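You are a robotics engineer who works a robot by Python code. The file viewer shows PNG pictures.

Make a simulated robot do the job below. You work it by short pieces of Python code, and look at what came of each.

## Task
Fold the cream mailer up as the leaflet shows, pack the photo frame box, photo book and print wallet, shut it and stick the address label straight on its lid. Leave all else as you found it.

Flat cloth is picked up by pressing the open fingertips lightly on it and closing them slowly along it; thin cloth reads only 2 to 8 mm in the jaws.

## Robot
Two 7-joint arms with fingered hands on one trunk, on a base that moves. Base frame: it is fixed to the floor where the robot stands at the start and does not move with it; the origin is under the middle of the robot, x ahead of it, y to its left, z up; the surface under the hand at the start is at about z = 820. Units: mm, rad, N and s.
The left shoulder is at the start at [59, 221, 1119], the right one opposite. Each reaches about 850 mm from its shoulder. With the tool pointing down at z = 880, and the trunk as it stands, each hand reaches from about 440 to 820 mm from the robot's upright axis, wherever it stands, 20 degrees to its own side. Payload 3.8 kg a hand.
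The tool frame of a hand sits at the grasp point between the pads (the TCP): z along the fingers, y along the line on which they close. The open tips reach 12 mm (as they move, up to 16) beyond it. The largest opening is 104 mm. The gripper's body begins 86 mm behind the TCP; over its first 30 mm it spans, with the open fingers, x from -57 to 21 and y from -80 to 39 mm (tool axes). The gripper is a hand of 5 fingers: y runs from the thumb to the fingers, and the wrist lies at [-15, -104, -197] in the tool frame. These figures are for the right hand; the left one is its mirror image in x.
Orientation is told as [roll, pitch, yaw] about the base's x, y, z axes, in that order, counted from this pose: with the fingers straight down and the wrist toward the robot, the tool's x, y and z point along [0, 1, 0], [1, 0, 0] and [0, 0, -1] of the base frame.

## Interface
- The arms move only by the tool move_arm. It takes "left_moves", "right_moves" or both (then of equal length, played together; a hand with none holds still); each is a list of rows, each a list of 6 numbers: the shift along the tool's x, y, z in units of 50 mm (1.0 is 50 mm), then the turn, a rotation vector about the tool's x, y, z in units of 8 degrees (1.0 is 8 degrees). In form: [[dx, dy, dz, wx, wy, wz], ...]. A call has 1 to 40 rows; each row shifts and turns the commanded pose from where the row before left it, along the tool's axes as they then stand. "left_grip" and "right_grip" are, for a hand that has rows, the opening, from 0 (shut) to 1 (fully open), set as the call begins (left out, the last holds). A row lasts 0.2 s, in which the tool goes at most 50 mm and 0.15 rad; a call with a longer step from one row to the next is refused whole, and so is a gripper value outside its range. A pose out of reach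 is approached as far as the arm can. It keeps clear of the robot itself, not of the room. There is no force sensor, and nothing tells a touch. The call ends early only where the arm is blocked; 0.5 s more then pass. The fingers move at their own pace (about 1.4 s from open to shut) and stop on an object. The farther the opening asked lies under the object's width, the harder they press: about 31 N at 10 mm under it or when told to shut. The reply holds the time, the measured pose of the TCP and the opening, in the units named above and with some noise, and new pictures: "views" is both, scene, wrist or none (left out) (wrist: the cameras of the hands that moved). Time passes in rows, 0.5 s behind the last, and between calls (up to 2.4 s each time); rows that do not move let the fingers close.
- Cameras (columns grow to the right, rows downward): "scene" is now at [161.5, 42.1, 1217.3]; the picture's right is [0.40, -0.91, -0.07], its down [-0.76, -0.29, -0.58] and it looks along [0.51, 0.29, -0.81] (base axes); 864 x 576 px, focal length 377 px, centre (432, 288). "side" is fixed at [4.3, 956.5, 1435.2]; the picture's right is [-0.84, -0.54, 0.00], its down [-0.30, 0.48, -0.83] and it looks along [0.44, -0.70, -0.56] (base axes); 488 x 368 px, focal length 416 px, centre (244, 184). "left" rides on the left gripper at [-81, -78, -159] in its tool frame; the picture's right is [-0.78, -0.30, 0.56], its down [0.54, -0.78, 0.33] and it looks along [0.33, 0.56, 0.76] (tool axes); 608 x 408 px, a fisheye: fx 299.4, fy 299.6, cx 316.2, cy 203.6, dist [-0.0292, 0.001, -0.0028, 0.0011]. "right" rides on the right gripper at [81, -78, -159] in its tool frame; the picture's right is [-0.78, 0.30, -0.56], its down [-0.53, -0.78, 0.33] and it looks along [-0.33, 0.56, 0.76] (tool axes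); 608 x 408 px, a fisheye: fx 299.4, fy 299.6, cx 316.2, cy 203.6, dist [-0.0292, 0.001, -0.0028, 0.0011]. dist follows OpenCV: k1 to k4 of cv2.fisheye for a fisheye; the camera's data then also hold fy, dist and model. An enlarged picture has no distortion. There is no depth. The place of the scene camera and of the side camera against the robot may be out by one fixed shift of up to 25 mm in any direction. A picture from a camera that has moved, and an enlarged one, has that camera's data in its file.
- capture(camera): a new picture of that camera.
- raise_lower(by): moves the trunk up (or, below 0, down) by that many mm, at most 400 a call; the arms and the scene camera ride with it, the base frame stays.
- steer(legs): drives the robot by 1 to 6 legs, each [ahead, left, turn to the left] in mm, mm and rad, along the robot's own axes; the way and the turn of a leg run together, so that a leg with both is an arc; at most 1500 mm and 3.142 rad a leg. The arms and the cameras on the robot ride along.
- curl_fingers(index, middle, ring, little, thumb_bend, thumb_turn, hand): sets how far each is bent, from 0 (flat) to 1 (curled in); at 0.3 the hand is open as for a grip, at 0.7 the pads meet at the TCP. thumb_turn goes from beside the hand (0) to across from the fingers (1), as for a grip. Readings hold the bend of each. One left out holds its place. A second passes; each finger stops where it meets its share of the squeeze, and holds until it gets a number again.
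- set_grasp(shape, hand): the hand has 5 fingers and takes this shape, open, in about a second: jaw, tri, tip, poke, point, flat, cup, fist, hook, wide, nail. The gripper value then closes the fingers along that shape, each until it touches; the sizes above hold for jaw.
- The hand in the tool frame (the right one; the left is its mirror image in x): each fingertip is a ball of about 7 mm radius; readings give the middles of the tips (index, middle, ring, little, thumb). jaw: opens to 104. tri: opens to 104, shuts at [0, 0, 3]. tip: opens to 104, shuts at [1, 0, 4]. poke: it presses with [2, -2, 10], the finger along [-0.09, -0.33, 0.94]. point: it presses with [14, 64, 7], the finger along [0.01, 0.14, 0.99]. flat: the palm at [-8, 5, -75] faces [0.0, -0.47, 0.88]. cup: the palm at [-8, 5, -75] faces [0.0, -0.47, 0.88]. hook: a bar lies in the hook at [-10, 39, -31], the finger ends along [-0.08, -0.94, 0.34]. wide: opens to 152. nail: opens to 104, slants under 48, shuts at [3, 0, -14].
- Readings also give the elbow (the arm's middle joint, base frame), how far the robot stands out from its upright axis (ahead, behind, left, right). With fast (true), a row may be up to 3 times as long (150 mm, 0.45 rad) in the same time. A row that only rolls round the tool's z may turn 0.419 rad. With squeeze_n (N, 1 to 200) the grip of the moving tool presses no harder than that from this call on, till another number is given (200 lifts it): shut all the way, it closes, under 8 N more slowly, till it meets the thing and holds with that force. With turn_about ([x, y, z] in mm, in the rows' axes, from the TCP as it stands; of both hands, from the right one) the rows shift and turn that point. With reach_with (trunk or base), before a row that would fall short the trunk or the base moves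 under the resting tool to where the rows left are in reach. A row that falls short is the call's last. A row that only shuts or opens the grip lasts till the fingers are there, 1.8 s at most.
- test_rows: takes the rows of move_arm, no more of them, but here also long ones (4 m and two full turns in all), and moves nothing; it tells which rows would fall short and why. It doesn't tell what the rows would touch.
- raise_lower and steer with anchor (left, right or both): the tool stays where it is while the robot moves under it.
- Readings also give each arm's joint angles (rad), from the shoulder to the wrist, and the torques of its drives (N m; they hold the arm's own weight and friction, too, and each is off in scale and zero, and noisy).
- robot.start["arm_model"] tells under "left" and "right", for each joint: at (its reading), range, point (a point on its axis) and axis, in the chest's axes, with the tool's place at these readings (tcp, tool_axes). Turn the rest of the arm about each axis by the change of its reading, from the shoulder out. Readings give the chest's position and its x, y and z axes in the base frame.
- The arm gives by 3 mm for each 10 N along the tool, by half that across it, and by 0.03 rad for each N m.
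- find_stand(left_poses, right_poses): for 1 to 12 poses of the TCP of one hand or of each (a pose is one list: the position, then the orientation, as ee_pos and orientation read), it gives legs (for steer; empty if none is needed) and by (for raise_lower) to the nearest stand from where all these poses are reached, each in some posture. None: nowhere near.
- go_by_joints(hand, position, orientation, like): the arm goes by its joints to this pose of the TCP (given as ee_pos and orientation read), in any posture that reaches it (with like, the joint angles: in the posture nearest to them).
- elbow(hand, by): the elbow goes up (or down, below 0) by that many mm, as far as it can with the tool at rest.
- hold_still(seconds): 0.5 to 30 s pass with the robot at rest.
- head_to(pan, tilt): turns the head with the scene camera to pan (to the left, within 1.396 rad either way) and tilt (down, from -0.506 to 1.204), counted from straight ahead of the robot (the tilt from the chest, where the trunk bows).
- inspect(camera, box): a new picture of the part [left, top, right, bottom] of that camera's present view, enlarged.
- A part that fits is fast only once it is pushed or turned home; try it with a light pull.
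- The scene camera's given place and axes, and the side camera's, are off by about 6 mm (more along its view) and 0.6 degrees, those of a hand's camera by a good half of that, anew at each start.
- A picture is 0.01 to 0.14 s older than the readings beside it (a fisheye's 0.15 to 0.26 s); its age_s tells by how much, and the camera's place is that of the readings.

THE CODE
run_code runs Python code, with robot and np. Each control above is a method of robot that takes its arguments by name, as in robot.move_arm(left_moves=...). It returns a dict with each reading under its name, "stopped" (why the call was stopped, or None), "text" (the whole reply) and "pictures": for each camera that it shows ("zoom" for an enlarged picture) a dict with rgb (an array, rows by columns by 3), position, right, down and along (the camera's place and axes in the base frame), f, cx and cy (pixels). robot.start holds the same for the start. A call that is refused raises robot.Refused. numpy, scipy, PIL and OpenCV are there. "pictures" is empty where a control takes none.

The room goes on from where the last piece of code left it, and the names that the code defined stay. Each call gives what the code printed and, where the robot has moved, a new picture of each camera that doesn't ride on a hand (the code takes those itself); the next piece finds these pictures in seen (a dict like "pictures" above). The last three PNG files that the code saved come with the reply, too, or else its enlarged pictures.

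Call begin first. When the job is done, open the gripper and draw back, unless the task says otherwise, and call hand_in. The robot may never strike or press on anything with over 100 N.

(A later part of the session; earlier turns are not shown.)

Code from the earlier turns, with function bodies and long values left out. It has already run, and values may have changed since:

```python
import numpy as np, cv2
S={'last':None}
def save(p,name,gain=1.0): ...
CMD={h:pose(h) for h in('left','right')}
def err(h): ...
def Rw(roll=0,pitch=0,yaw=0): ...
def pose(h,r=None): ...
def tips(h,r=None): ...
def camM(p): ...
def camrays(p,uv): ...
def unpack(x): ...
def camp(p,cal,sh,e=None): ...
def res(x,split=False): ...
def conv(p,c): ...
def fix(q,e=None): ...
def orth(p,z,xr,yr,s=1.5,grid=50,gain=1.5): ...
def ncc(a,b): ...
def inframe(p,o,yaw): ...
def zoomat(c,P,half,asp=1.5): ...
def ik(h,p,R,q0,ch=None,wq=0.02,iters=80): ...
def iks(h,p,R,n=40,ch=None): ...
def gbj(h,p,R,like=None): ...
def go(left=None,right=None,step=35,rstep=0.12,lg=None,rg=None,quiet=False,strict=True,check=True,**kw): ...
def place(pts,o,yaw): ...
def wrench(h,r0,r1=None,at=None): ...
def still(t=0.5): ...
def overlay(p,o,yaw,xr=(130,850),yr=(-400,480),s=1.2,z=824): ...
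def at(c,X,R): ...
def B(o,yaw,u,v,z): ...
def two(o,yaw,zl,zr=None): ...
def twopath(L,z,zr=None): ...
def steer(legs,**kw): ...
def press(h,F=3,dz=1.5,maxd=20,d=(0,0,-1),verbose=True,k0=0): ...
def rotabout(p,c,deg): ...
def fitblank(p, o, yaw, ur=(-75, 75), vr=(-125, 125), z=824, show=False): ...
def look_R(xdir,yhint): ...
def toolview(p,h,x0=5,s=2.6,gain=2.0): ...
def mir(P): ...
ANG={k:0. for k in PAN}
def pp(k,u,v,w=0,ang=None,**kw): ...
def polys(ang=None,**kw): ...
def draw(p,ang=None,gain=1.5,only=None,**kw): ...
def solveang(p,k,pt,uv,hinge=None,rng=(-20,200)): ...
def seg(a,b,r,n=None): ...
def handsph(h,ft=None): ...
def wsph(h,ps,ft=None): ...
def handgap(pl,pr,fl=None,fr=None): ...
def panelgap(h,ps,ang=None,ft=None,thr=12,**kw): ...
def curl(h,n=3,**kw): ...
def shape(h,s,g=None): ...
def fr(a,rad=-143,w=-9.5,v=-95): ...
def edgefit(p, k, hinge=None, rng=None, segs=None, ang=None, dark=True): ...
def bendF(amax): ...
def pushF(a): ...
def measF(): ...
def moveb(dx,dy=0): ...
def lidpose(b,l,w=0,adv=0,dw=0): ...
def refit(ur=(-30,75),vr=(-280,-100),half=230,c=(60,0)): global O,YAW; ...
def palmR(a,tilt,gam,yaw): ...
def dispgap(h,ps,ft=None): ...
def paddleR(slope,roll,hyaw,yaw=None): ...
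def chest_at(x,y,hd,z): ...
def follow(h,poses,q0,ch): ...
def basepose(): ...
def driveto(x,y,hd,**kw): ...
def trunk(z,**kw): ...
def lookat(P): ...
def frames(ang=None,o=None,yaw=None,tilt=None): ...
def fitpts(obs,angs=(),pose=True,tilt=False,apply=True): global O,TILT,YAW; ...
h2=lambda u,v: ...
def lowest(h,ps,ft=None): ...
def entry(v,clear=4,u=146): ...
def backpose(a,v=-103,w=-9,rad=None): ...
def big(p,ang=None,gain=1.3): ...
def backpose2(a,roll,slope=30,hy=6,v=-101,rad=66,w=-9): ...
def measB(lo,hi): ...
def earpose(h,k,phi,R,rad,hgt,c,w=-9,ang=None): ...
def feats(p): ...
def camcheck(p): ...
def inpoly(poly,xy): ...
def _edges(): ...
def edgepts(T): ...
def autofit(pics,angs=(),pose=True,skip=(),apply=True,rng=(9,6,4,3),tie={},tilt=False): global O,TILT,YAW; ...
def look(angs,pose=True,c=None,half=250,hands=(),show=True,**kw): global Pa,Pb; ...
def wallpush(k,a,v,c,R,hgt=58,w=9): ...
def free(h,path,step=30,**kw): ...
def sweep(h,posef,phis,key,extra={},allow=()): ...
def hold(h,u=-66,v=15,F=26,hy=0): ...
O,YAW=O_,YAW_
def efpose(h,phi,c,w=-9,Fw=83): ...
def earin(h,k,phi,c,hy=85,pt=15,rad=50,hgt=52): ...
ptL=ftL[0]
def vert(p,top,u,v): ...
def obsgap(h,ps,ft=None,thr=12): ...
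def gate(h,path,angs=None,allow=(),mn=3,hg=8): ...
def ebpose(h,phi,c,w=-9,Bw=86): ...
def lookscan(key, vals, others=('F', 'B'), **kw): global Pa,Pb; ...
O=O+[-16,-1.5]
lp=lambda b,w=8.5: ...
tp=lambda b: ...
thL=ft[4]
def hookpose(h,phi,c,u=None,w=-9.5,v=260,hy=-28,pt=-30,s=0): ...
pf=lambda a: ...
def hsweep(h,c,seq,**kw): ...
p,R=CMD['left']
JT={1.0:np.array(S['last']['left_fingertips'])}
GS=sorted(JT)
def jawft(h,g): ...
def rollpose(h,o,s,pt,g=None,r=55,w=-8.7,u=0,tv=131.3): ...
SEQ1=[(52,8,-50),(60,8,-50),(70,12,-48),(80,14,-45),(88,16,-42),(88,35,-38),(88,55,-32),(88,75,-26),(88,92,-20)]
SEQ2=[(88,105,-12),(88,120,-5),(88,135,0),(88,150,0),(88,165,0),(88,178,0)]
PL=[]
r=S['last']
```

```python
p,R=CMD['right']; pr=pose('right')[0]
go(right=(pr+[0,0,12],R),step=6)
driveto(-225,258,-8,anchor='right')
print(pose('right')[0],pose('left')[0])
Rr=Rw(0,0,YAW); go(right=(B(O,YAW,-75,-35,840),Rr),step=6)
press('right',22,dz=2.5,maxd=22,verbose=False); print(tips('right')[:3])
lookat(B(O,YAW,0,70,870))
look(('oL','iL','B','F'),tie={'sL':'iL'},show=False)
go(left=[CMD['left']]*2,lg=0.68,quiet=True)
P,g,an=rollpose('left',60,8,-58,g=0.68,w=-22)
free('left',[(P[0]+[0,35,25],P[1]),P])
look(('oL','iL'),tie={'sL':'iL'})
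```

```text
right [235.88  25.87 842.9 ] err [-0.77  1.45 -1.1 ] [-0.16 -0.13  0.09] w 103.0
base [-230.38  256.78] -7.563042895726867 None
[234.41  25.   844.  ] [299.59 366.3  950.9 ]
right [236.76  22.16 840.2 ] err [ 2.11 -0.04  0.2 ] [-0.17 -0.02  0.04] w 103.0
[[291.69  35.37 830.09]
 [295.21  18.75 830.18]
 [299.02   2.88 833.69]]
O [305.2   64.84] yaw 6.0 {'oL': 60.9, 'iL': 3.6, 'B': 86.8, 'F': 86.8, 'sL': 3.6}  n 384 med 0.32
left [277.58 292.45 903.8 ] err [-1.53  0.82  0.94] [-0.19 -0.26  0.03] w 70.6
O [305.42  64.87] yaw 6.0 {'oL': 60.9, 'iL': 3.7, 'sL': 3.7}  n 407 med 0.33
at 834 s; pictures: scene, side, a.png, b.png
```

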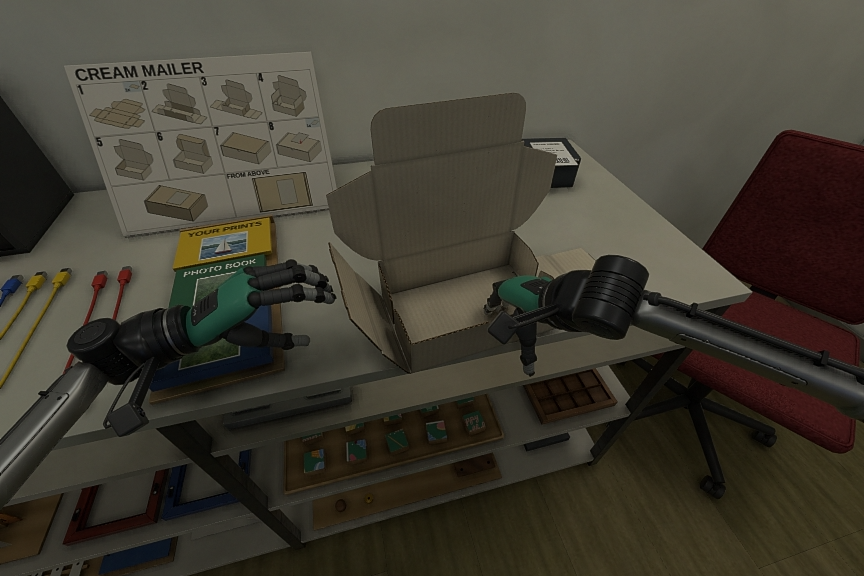

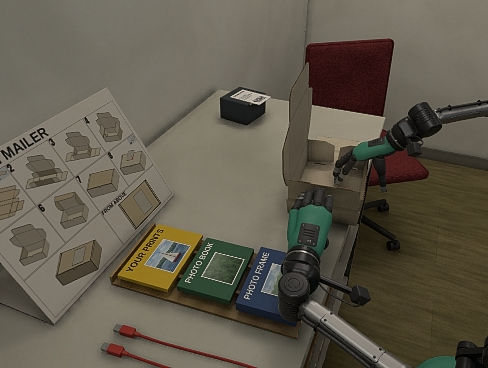

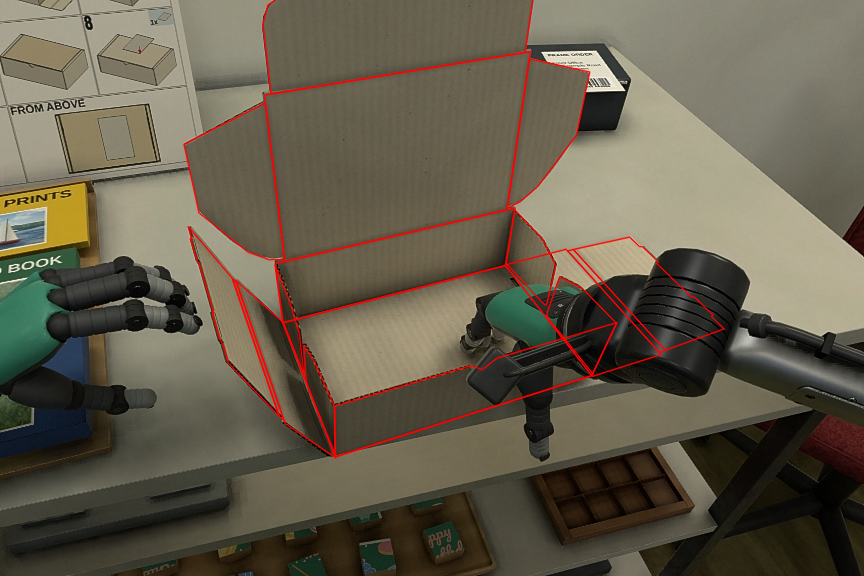

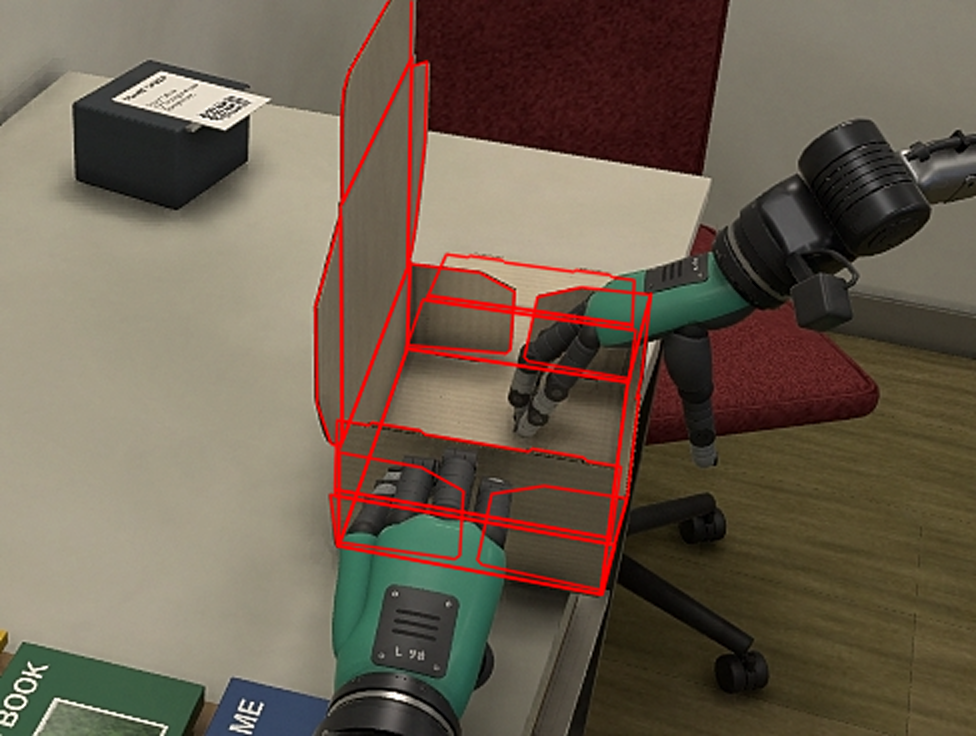

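```python
def roll1(h,seq,g=0.68):
    Q=[rollpose(h,*q,g=g) for q in seq]; sd='L' if h=='left' else 'R'
    gate(h,[q[0] for q in Q],[q[2] for q in Q],allow=('i'+sd,),hg=5)
    r0=still(); go(**{h:[q[0] for q in Q]},step=7,quiet=True); ANG.update(Q[-1][2]); print('F',wrench(h,r0),S['last'][h+'_width'],err(h)[0])
roll1('left',[(61,8,-58),(70,12,-52),(80,14,-46),(87.5,16,-42),(87.5,35,-38),(87.5,55,-32)])
look(('oL','iL'),tie={'sL':'iL'},show=False)
roll1('left',[(87.5,75,-26),(87.5,88,-20)])
look(('oL','iL','B','F'),tie={'sL':'iL'},hands=('left',))
```

```text
F [-6.75 11.51  2.82] 71.3 [-0.33  1.91  2.3 ]
O [305.45  65.4 ] yaw 5.9 {'oL': 87.2, 'iL': 25.1, 'sL': 25.1}  n 305 med 0.28
F [-0.64 -0.53  0.09] 71.9 [-0.53 -0.5   2.62]
O [306.17  65.88] yaw 5.9 {'oL': 88.1, 'iL': 42.0, 'B': 87.1, 'F': 87.3, 'sL': 42.0}  n 410 med 0.35
at 841 s; pictures: scene, side, a.png, b.png, c.png
```

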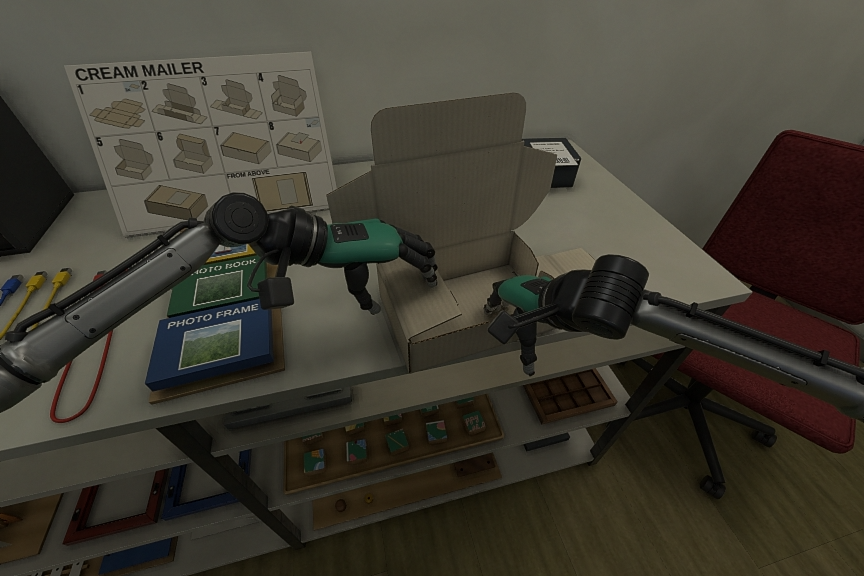

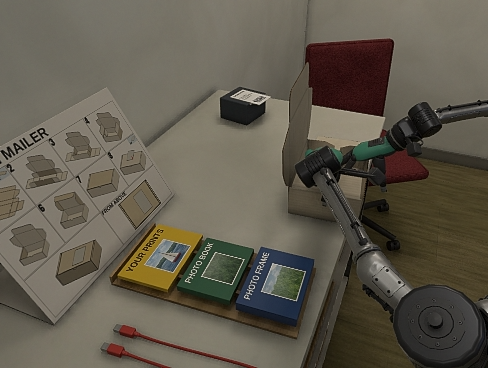

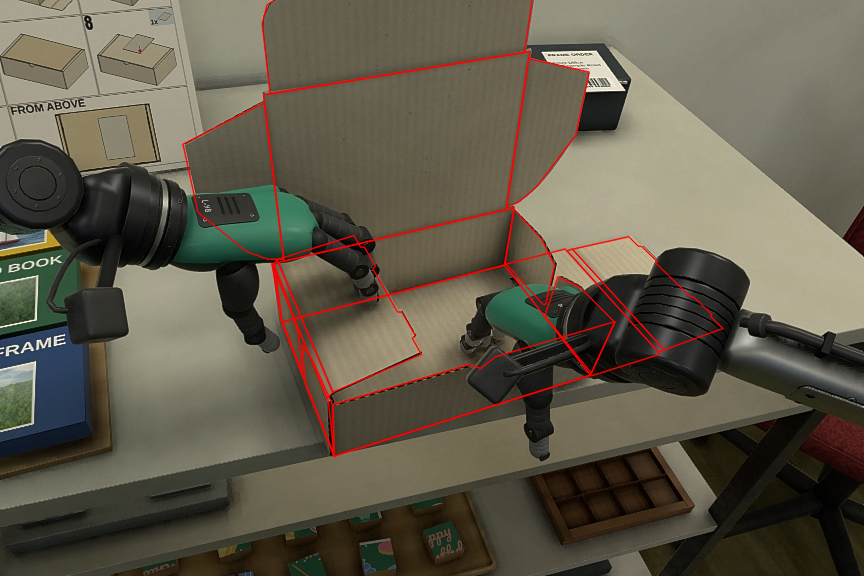

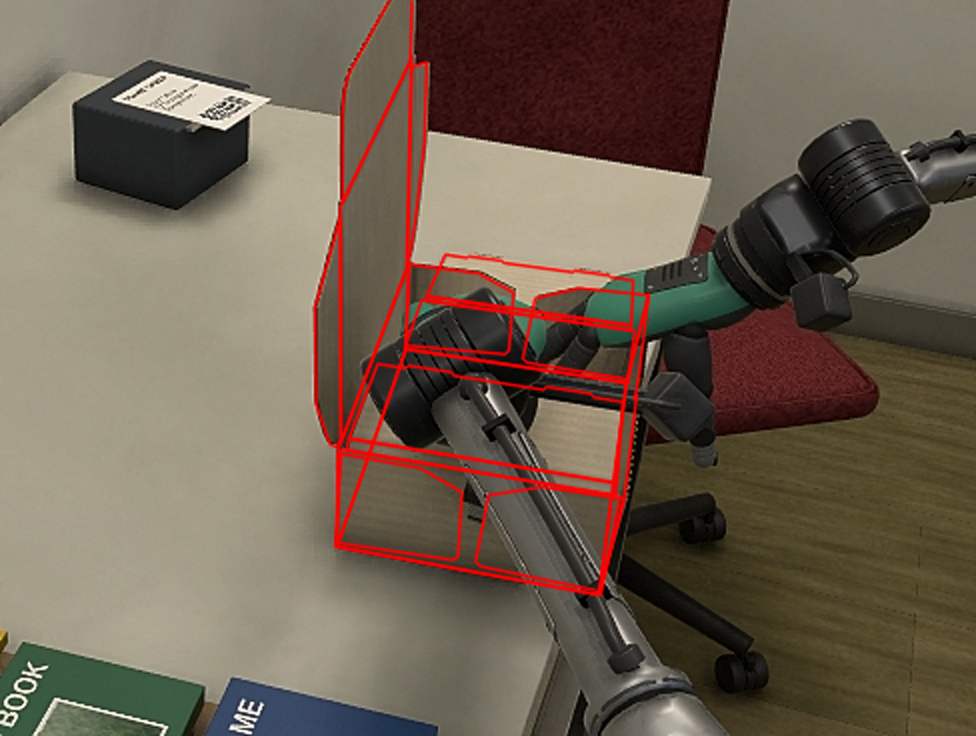

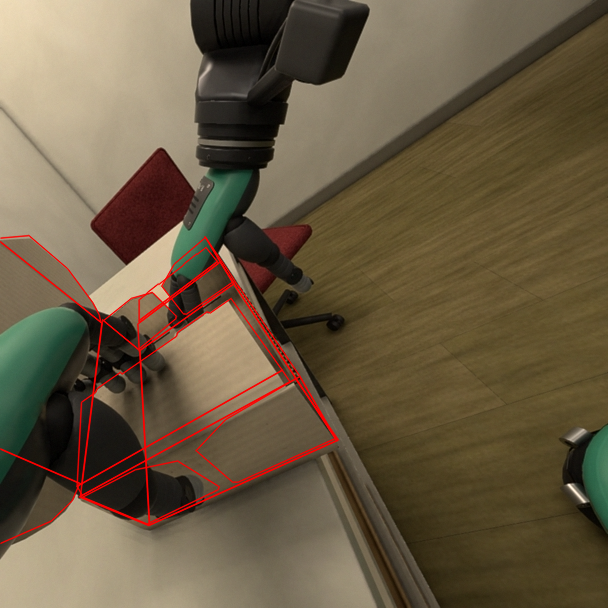

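```python
def roll2(h,seq,tv=133,**kw):
    for q in seq:
        P,g,an=rollpose(h,*q,tv=tv,**kw); r0=still()
        go(**{h:[P,P],h[0]+'g':g},step=5,quiet=True); ANG.update(an)
        print(q,'g',round(g,2),'w',S['last'][h+'_width'],'F',wrench(h,r0),'err',err(h)[0])
roll2('left',[(88,100,-14),(88,112,-8),(88,124,-3),(88,136,0)])
look(('oL','iL','B','F'),tie={'sL':'iL'},hands=('left',))
```

```text
(88, 100, -14) g 0.55 w 51.0 F [ 0.03  2.48 -0.79] err [-1.22  2.98  1.07]
(88, 112, -8) g 0.53 w 55.8 F [-0.85 -1.78 -0.47] err [-1.37  1.4   4.2 ]
(88, 124, -3) g 0.5 w 52.7 F [ 1.1   1.58 -0.47] err [0.18 0.19 2.38]
(88, 136, 0) g 0.45 w 46.3 F [ 0.6  -0.94  0.83] err [-1.51 -0.84  3.28]
O [306.73  66.09] yaw 5.8 {'oL': 87.8, 'iL': 67.1, 'B': 87.2, 'F': 86.0, 'sL': 67.1}  n 340 med 0.3
at 847 s; pictures: scene, side, a.png, b.png, c.png
```

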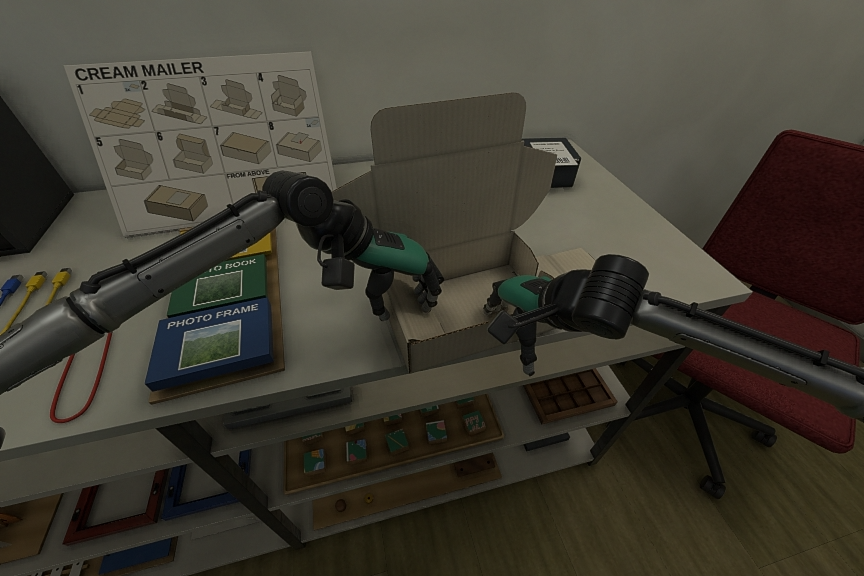

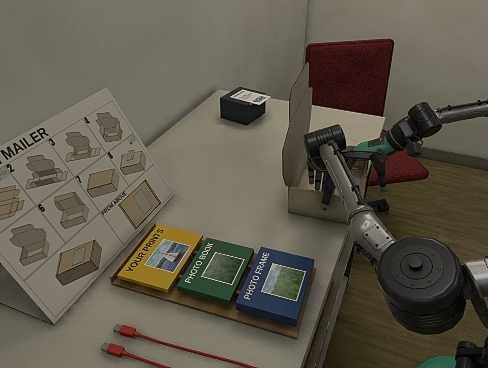

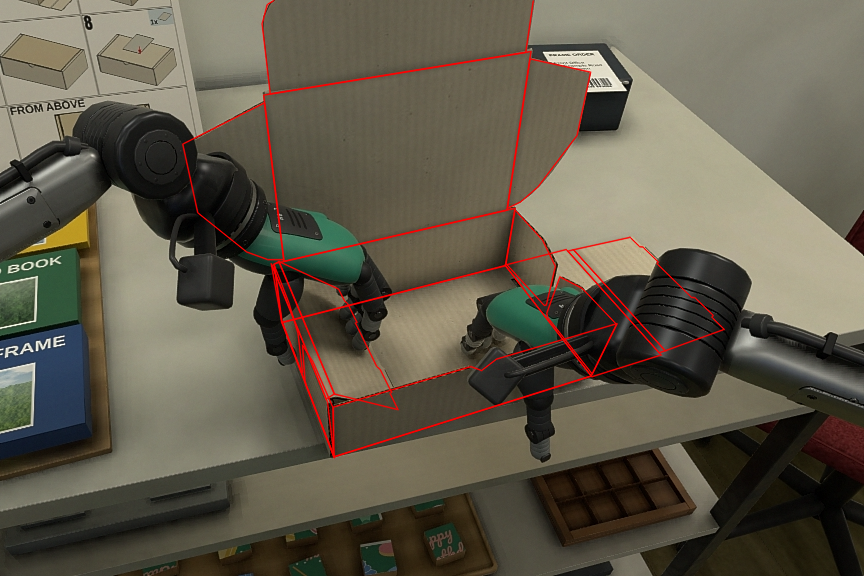

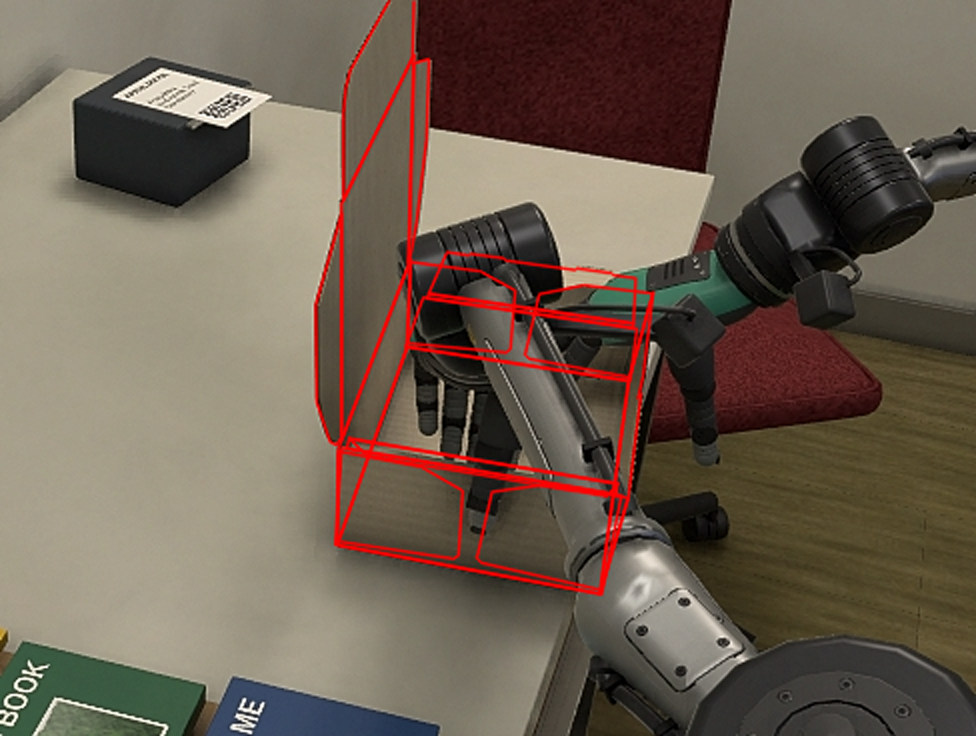

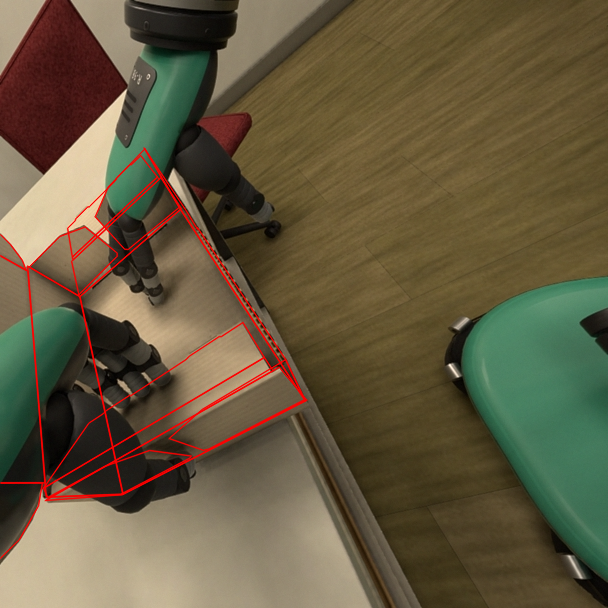

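```python
roll2('left',[(88,148,0),(88,158,0),(88,166,0),(88,172,0)])
look(('oL','iL','B','F'),tie={'sL':'iL'},show=False)
z=zoomat('scene',B(O,YAW,0,105,850),75); save(z,'a.png',1.8)
z=zoomat('right',B(O,YAW,0,115,840),90); save(z,'b.png',1.4)
print(S['last']['left_fingertips'],S['last']['left_bend'])
```

```text
(88, 148, 0) g 0.38 w 37.1 F [-1.22 -0.08 -0.33] err [-1.81  1.35  2.07]
(88, 158, 0) g 0.3 w 28.9 F [ 0.89  0.66 -0.03] err [-2.19 -0.01  1.34]
(88, 166, 0) g 0.24 w 25.2 F [-0.1   0.13  1.25] err [-0.42  0.44  3.39]
(88, 172, 0) g 0.19 w 23.8 F [ 0.19 -3.14  0.38] err [-2.01 -0.07  4.24]
O [306.48  65.7 ] yaw 5.9 {'oL': 86.8, 'iL': 105.0, 'B': 87.2, 'F': 86.1, 'sL': 105.0}  n 245 med 0.24
[[-5.2, 19.6, 4.6], [10.6, 20.3, 3.0], [28.7, 20.2, 0.0], [42.7, 17.4, -11.8], [0.2, -13.9, 2.2]] [0.61, 0.61, 0.61, 0.64, 0.63, 1.0]
at 854 s; pictures: scene, side, a.png, b.png
```

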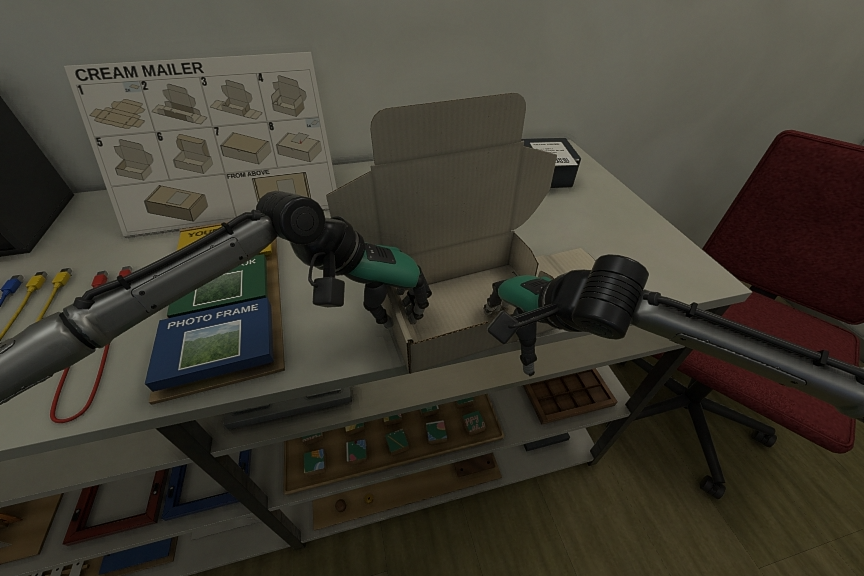

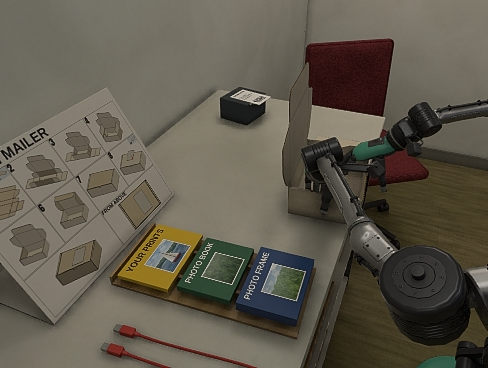

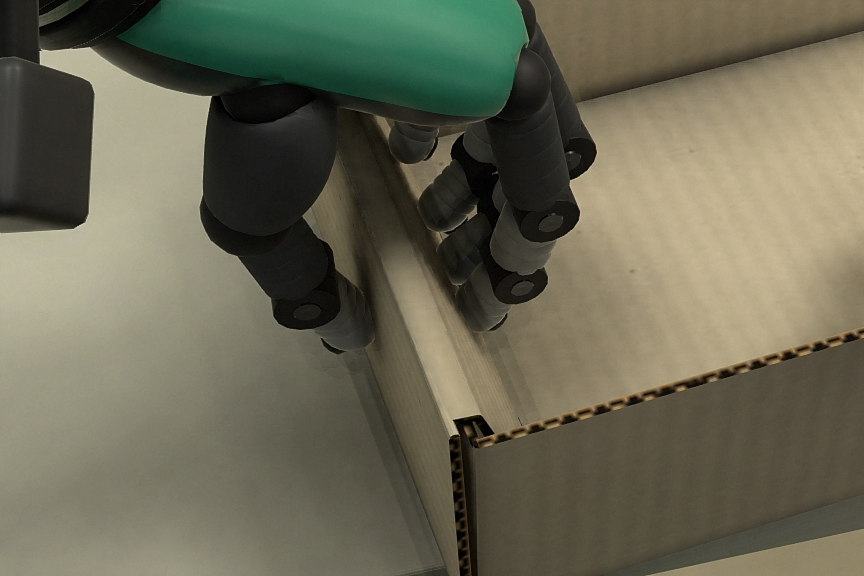

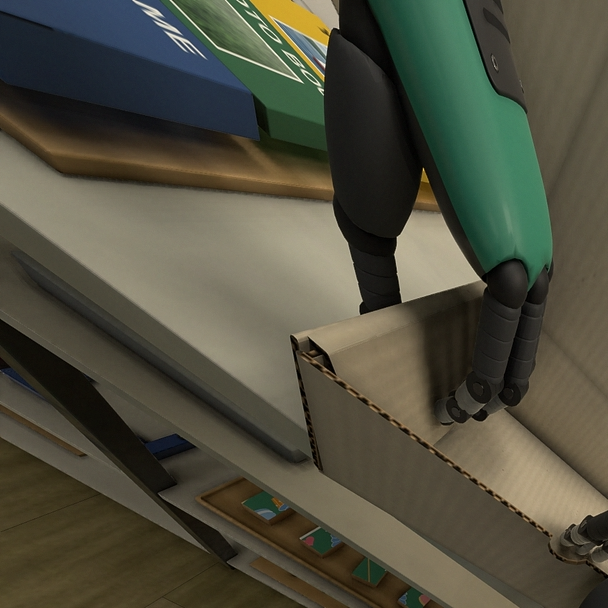

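```python
ANG.update(oL=88,sL=85,iL=85)
R=Rw(0,0,YAW-90)
print(place(tips('left')[:,:2]-O,(0,0),-YAW),tips('left')[:,2])
for g,v in((0.14,118),(0.08,119),(0.0,119.5)):
    P=(B(O,YAW,-2.5,v,847),R); r0=still(); go(left=[P,P,P],lg=g,squeeze_n=200,quiet=True); r=still(0.8)
    print(g,r['left_width'],place(tips('left')[:,:2]-O,(0,0),-YAW)[:,1],tips('left')[:,2],wrench('left',r0))
z=zoomat('scene',B(O,YAW,0,105,850),75); save(z,'a.png',1.8)
z=zoomat('right',B(O,YAW,0,115,840),70); save(z,'b.png',1.6)
```

```text
[[ -9.48  95.68]
 [  6.32  94.98]
 [ 24.4   95.09]
 [ 38.36  97.94]
 [ -4.07 129.19]] [849.48 851.14 854.22 866.06 851.73]
0.14 21.4 [ 96.23  97.25  96.59  99.55 129.76] [850.39 851.19 854.31 866.79 852.32] [ 1.2  -5.48  2.73]
0.08 18.7 [102.18 101.84 101.62 102.75 128.97] [850.17 850.48 854.09 865.29 851.74] [-2.29  2.88 -0.84]
0.0 14.8 [107.69 107.78 105.87 105.76 126.89] [848.39 847.86 851.23 861.41 850.4 ] [-0.95  6.12 -0.85]
at 861 s; pictures: scene, side, a.png, b.png
```

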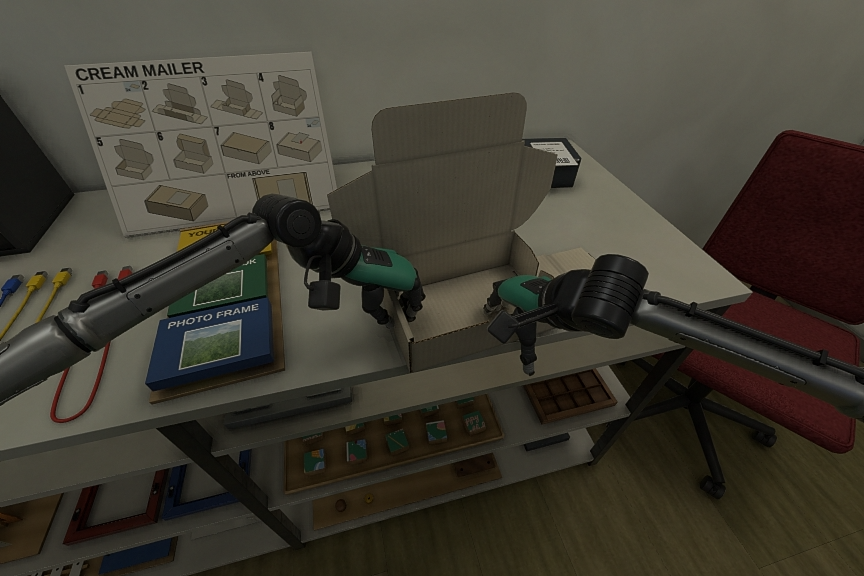

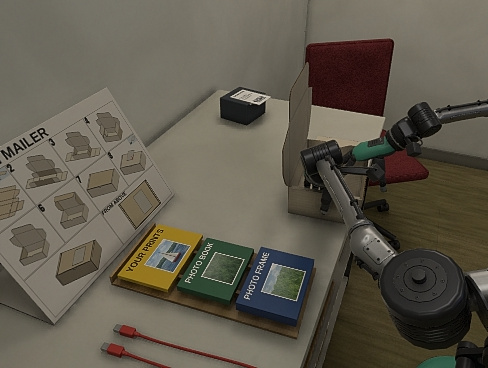

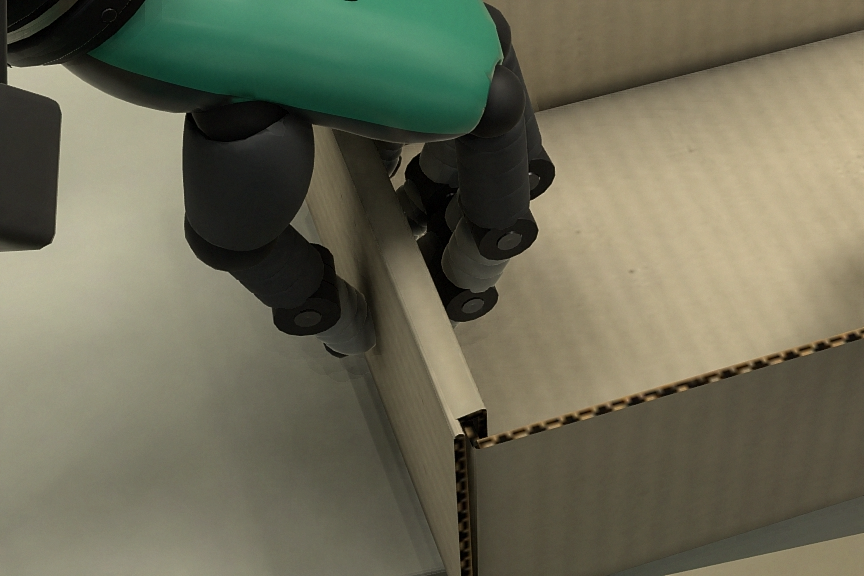

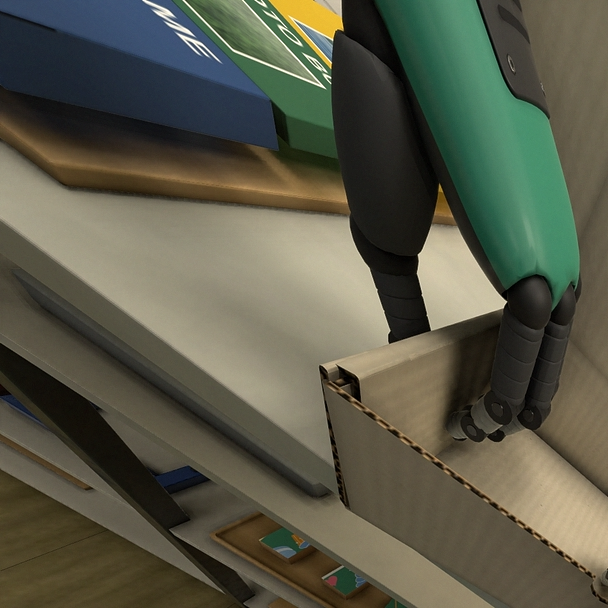

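```python
P=CMD['left']; go(left=[P]*5,lg=0.45); r=still(0.8)
z=zoomat('right',B(O,YAW,0,115,840),70); save(z,'c.png',1.6)
go(left=[(P[0]+[0,0,40],P[1]),(P[0]+[0,0,85],P[1]),(P[0]+[-10,80,105],Rw(0,-15,YAW-80))],step=15)
ANG.update(oL=89,sL=90,iL=90)
look(('oL','B','F'),skip=('iL','eFL','eBL'))
```

```text
left [290.62 183.99 848.8 ] err [-1.16 -0.33  1.8 ] [ 0.13 -0.16  0.02] w 46.3
left [280.96 264.28 952.3 ] err [-0.82 -0.04  0.3 ] [-0.1  -0.32 -0.05] w 46.3
O [307.48  64.76] yaw 5.9 {'oL': 87.5, 'B': 87.3, 'F': 83.5}  n 232 med 0.27
at 867 s; pictures: scene, side, c.png, a.png, b.png
```

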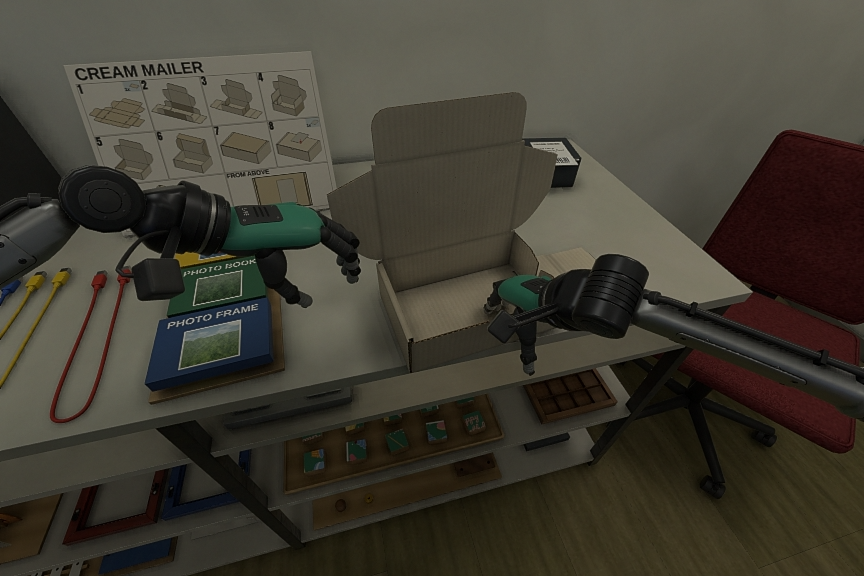

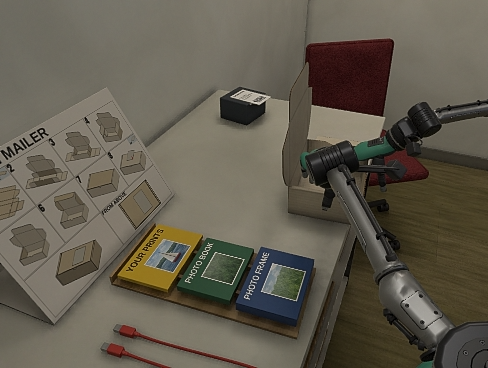

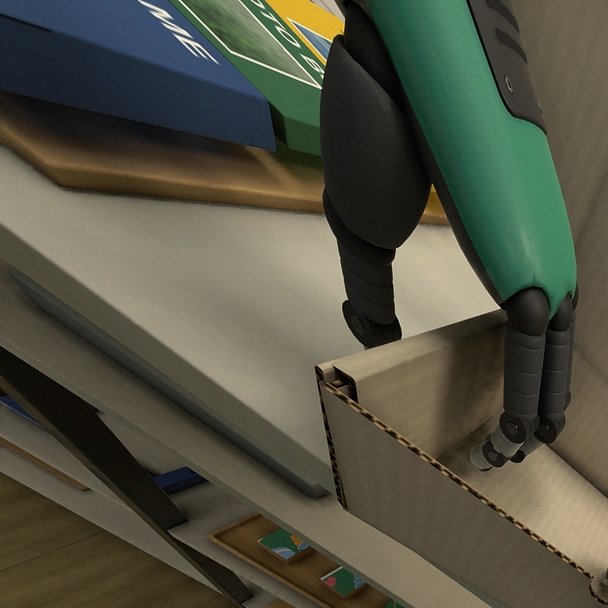

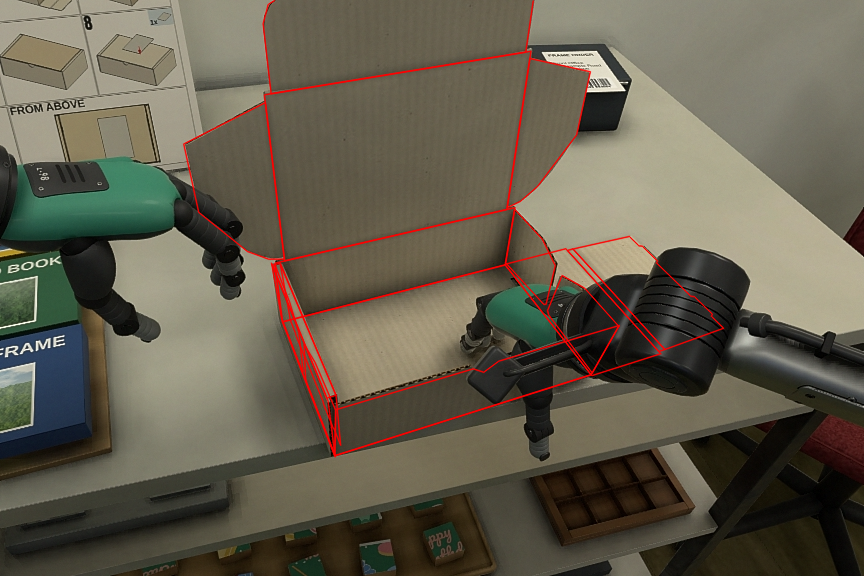

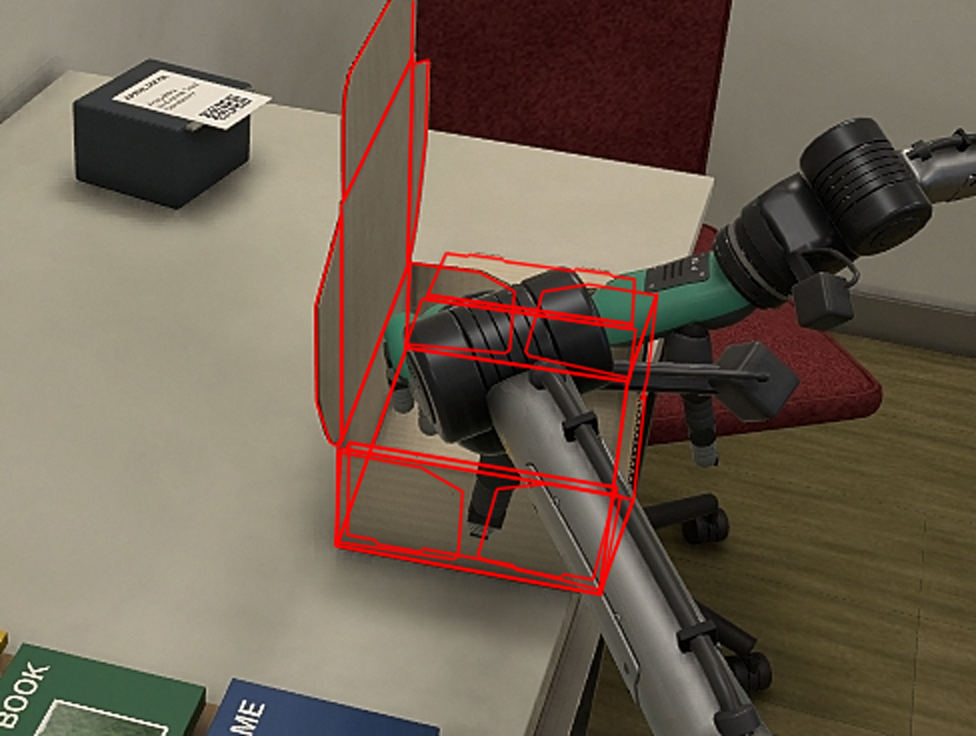

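```python
ANG.update(F=86.5,oL=87.5,sL=91,iL=91.5)
shape('left','point')
piv=tips('right')[:2,:2].mean(0); O0=O.copy(); Y0=YAW
def rotpose(d):
    o=piv+place(O0-piv,(0,0),d); return o,Y0+d
def pushp(d,gap=0):
    o,y=rotpose(d); return at(ptL,B(o,y,-89-gap,105,840),Rw(0,-30,-35))
free('left',[(pushp(0,25)[0]+[20,30,110],Rw(0,-20,-55)),(pushp(0,25)[0]+[0,0,50],pushp(0)[1]),pushp(0,25),pushp(0,8)])
print(handgap(pushp(-14),pose('right')),panelgap('left',pushp(-14),o=rotpose(-14)[0],yaw=rotpose(-14)[1]),panelgap('right',pose('right'),o=rotpose(-14)[0],yaw=rotpose(-14)[1],thr=20))
go(left=[pushp(d) for d in(0,-3,-6,-9,-12,-14)],step=4)
go(left=pushp(-14,25),step=8)
O,YAW=rotpose(-13.5)
look(('B','F'),skip=('iL','eFL','eBL'),rng=(14,9,6,4,3)); print(pp('iR',-74.5,-260,0))
```

```text
left point [0.29, 1.0, 1.0, 1.0, 0.99, 0.87] [[-13.9, 61.7, -0.6], [10.4, -6.5, -58.4], [25.8, -10.6, -63.3], [37.1, -9.6, -66.8], [-18.6, 30.8, -27.0]]
left [164.35 202.01 808.3 ] err [0.89 0.99 0.67] [-0.24 -0.35  0.16] w 96.0
128.6846422933448 {'base': (10.9, [-14, 62, -1]), 'F': (1.1, [-14, 62, -1]), 'eFL': (9.7, [-13, 64, -16]), 'oL': (10.7, [-14, 62, -1]), 'iL': (11.0, [-14, 62, -1]), 'table': 10.8} {'base': (-1.1, [-12, 59, 4]), 'F': (13.8, [4, 10, -92]), 'table': 2.2}
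left [205.91 220.14 807.7 ] err [-0.77  1.13  0.07] [-0.16 -0.4  -0.18] w 96.0
left [182.08 221.99 808.  ] err [ 0.15 -0.53  0.37] [-0.27 -0.4   0.34] w 0.0
O [321.56  63.77] yaw -4.8 {'B': 87.2, 'F': 86.1}  n 271 med 0.28
[ 225.4  -189.02  822.5 ]
at 877 s; pictures: scene, side, a.png, b.png
```

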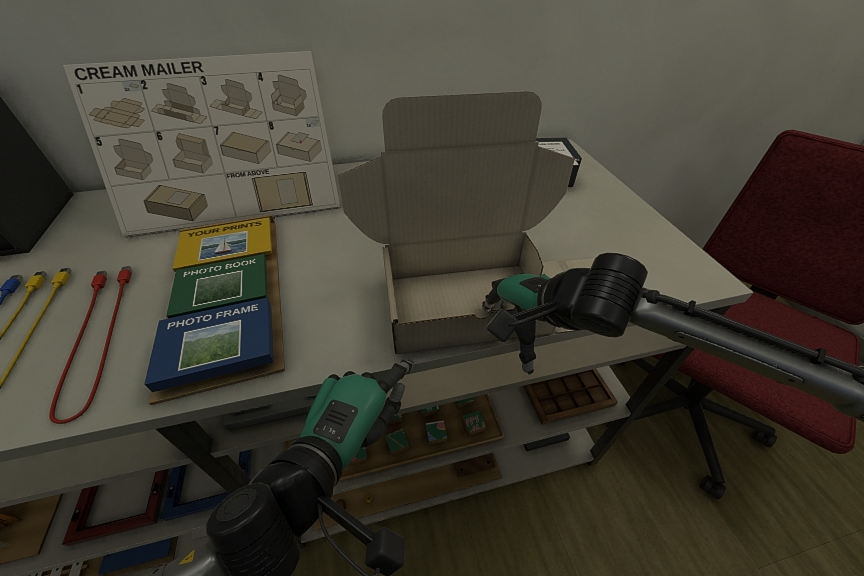

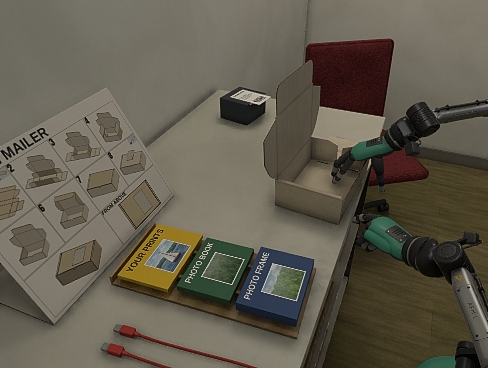

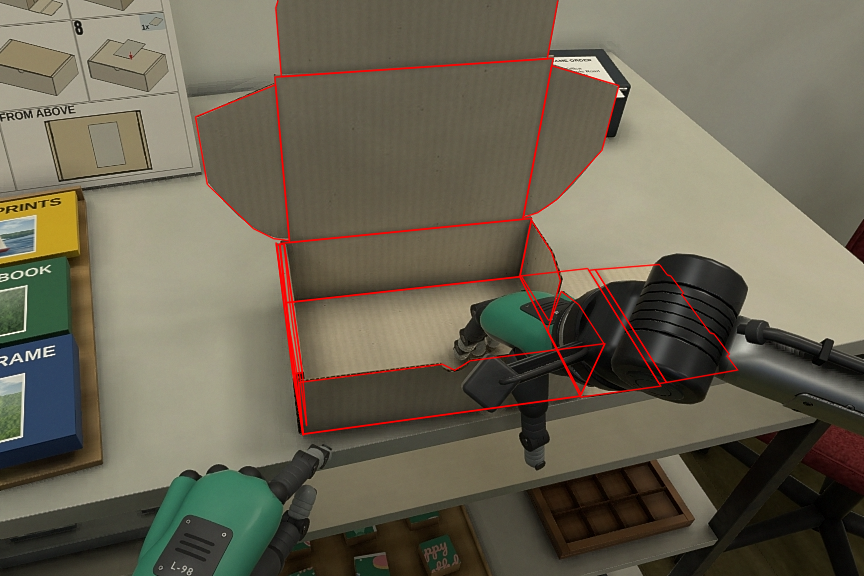

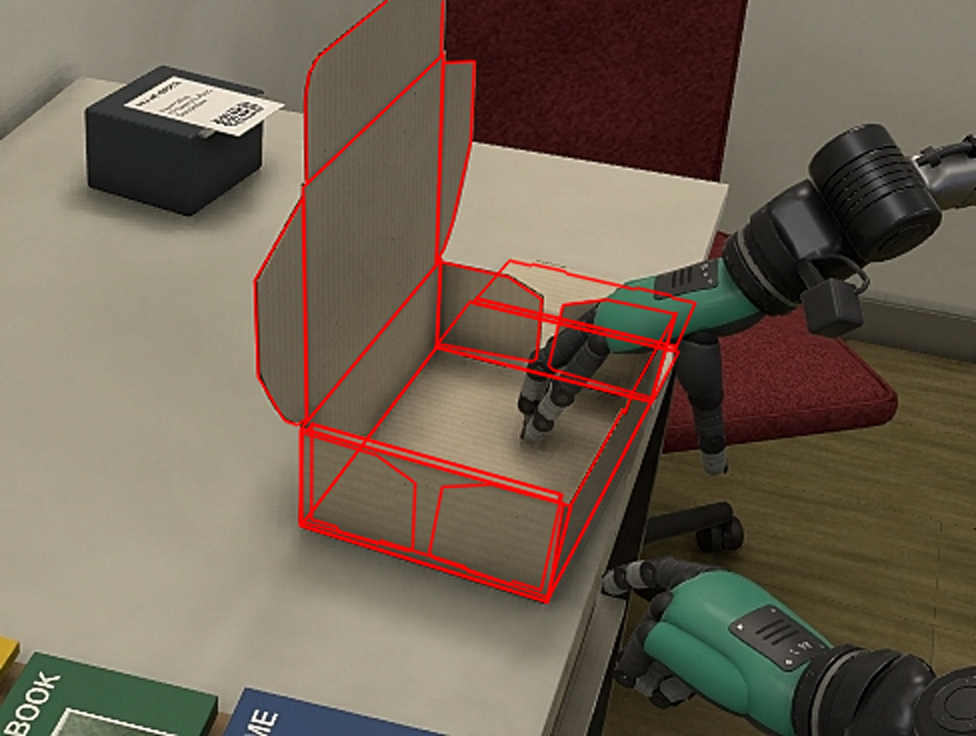

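```python
p,R=CMD['left']
free('left',[(p+[-15,15,30],R),(p+[0,60,120],Rw(0,-10,-35))])
pr=pose('right')[0]; go(right=(pr+[0,0,12],CMD['right'][1]),step=6)
Rr=Rw(0,0,YAW-2)
go(right=(B(O,YAW,-86,-20,847),Rr),step=6)
go(right=[CMD['right']]*5,rg=0.45)
p=B(O,YAW,-90,-20,841); print(panelgap('right',(p,Rr),thr=20))
go(right=(p,Rr),step=5)
go(right=(p+[-32,2.5,0],Rr),step=4)
go(right=(p+[-20,2.5,6],Rr),step=6)
O=O+[-20,1.5]
look(('B','F'),skip=('iL','eFL','eBL')); print(pp('iR',-74.5,-260,0))
```

```text
left [182.19 282.35 927.2 ] err [ 0.26 -0.18 -0.43] [ 0.16 -0.07 -0.15] w 0.0
right [241.74  25.16 843.1 ] err [1.55 1.36 0.6 ] [-0.21 -0.19  0.1 ] w 101.5
right [234.89  53.23 847.7 ] err [0.72 2.13 0.7 ] [ 0.04 -0.18 -0.15] w 101.7
right [234.97  53.11 847.7 ] err [0.8  2.02 0.7 ] [ 0.04 -0.18 -0.15] w 47.2
{'base': (5.9, [6, 31, 4]), 'F': (11.0, [-12, 30, 3]), 'table': 9.2}
right [230.48  51.75 841.3 ] err [0.29 0.32 0.3 ] [ 0.04 -0.18 -0.15] w 47.2
right [199.65  54.2  840.6 ] err [ 1.46  0.27 -0.4 ] [ 0.15 -0.19 -0.15] w 47.3
right [210.73  54.33 847.  ] err [ 0.54  0.4  -0.  ] [ 0.15 -0.19 -0.15] w 47.3
O [302.29  64.6 ] yaw -5.5 {'B': 87.2, 'F': 86.4}  n 258 med 0.29
[ 203.3 -187.1  822.5]
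at 889 s; pictures: scene, side, a.png, b.png
```

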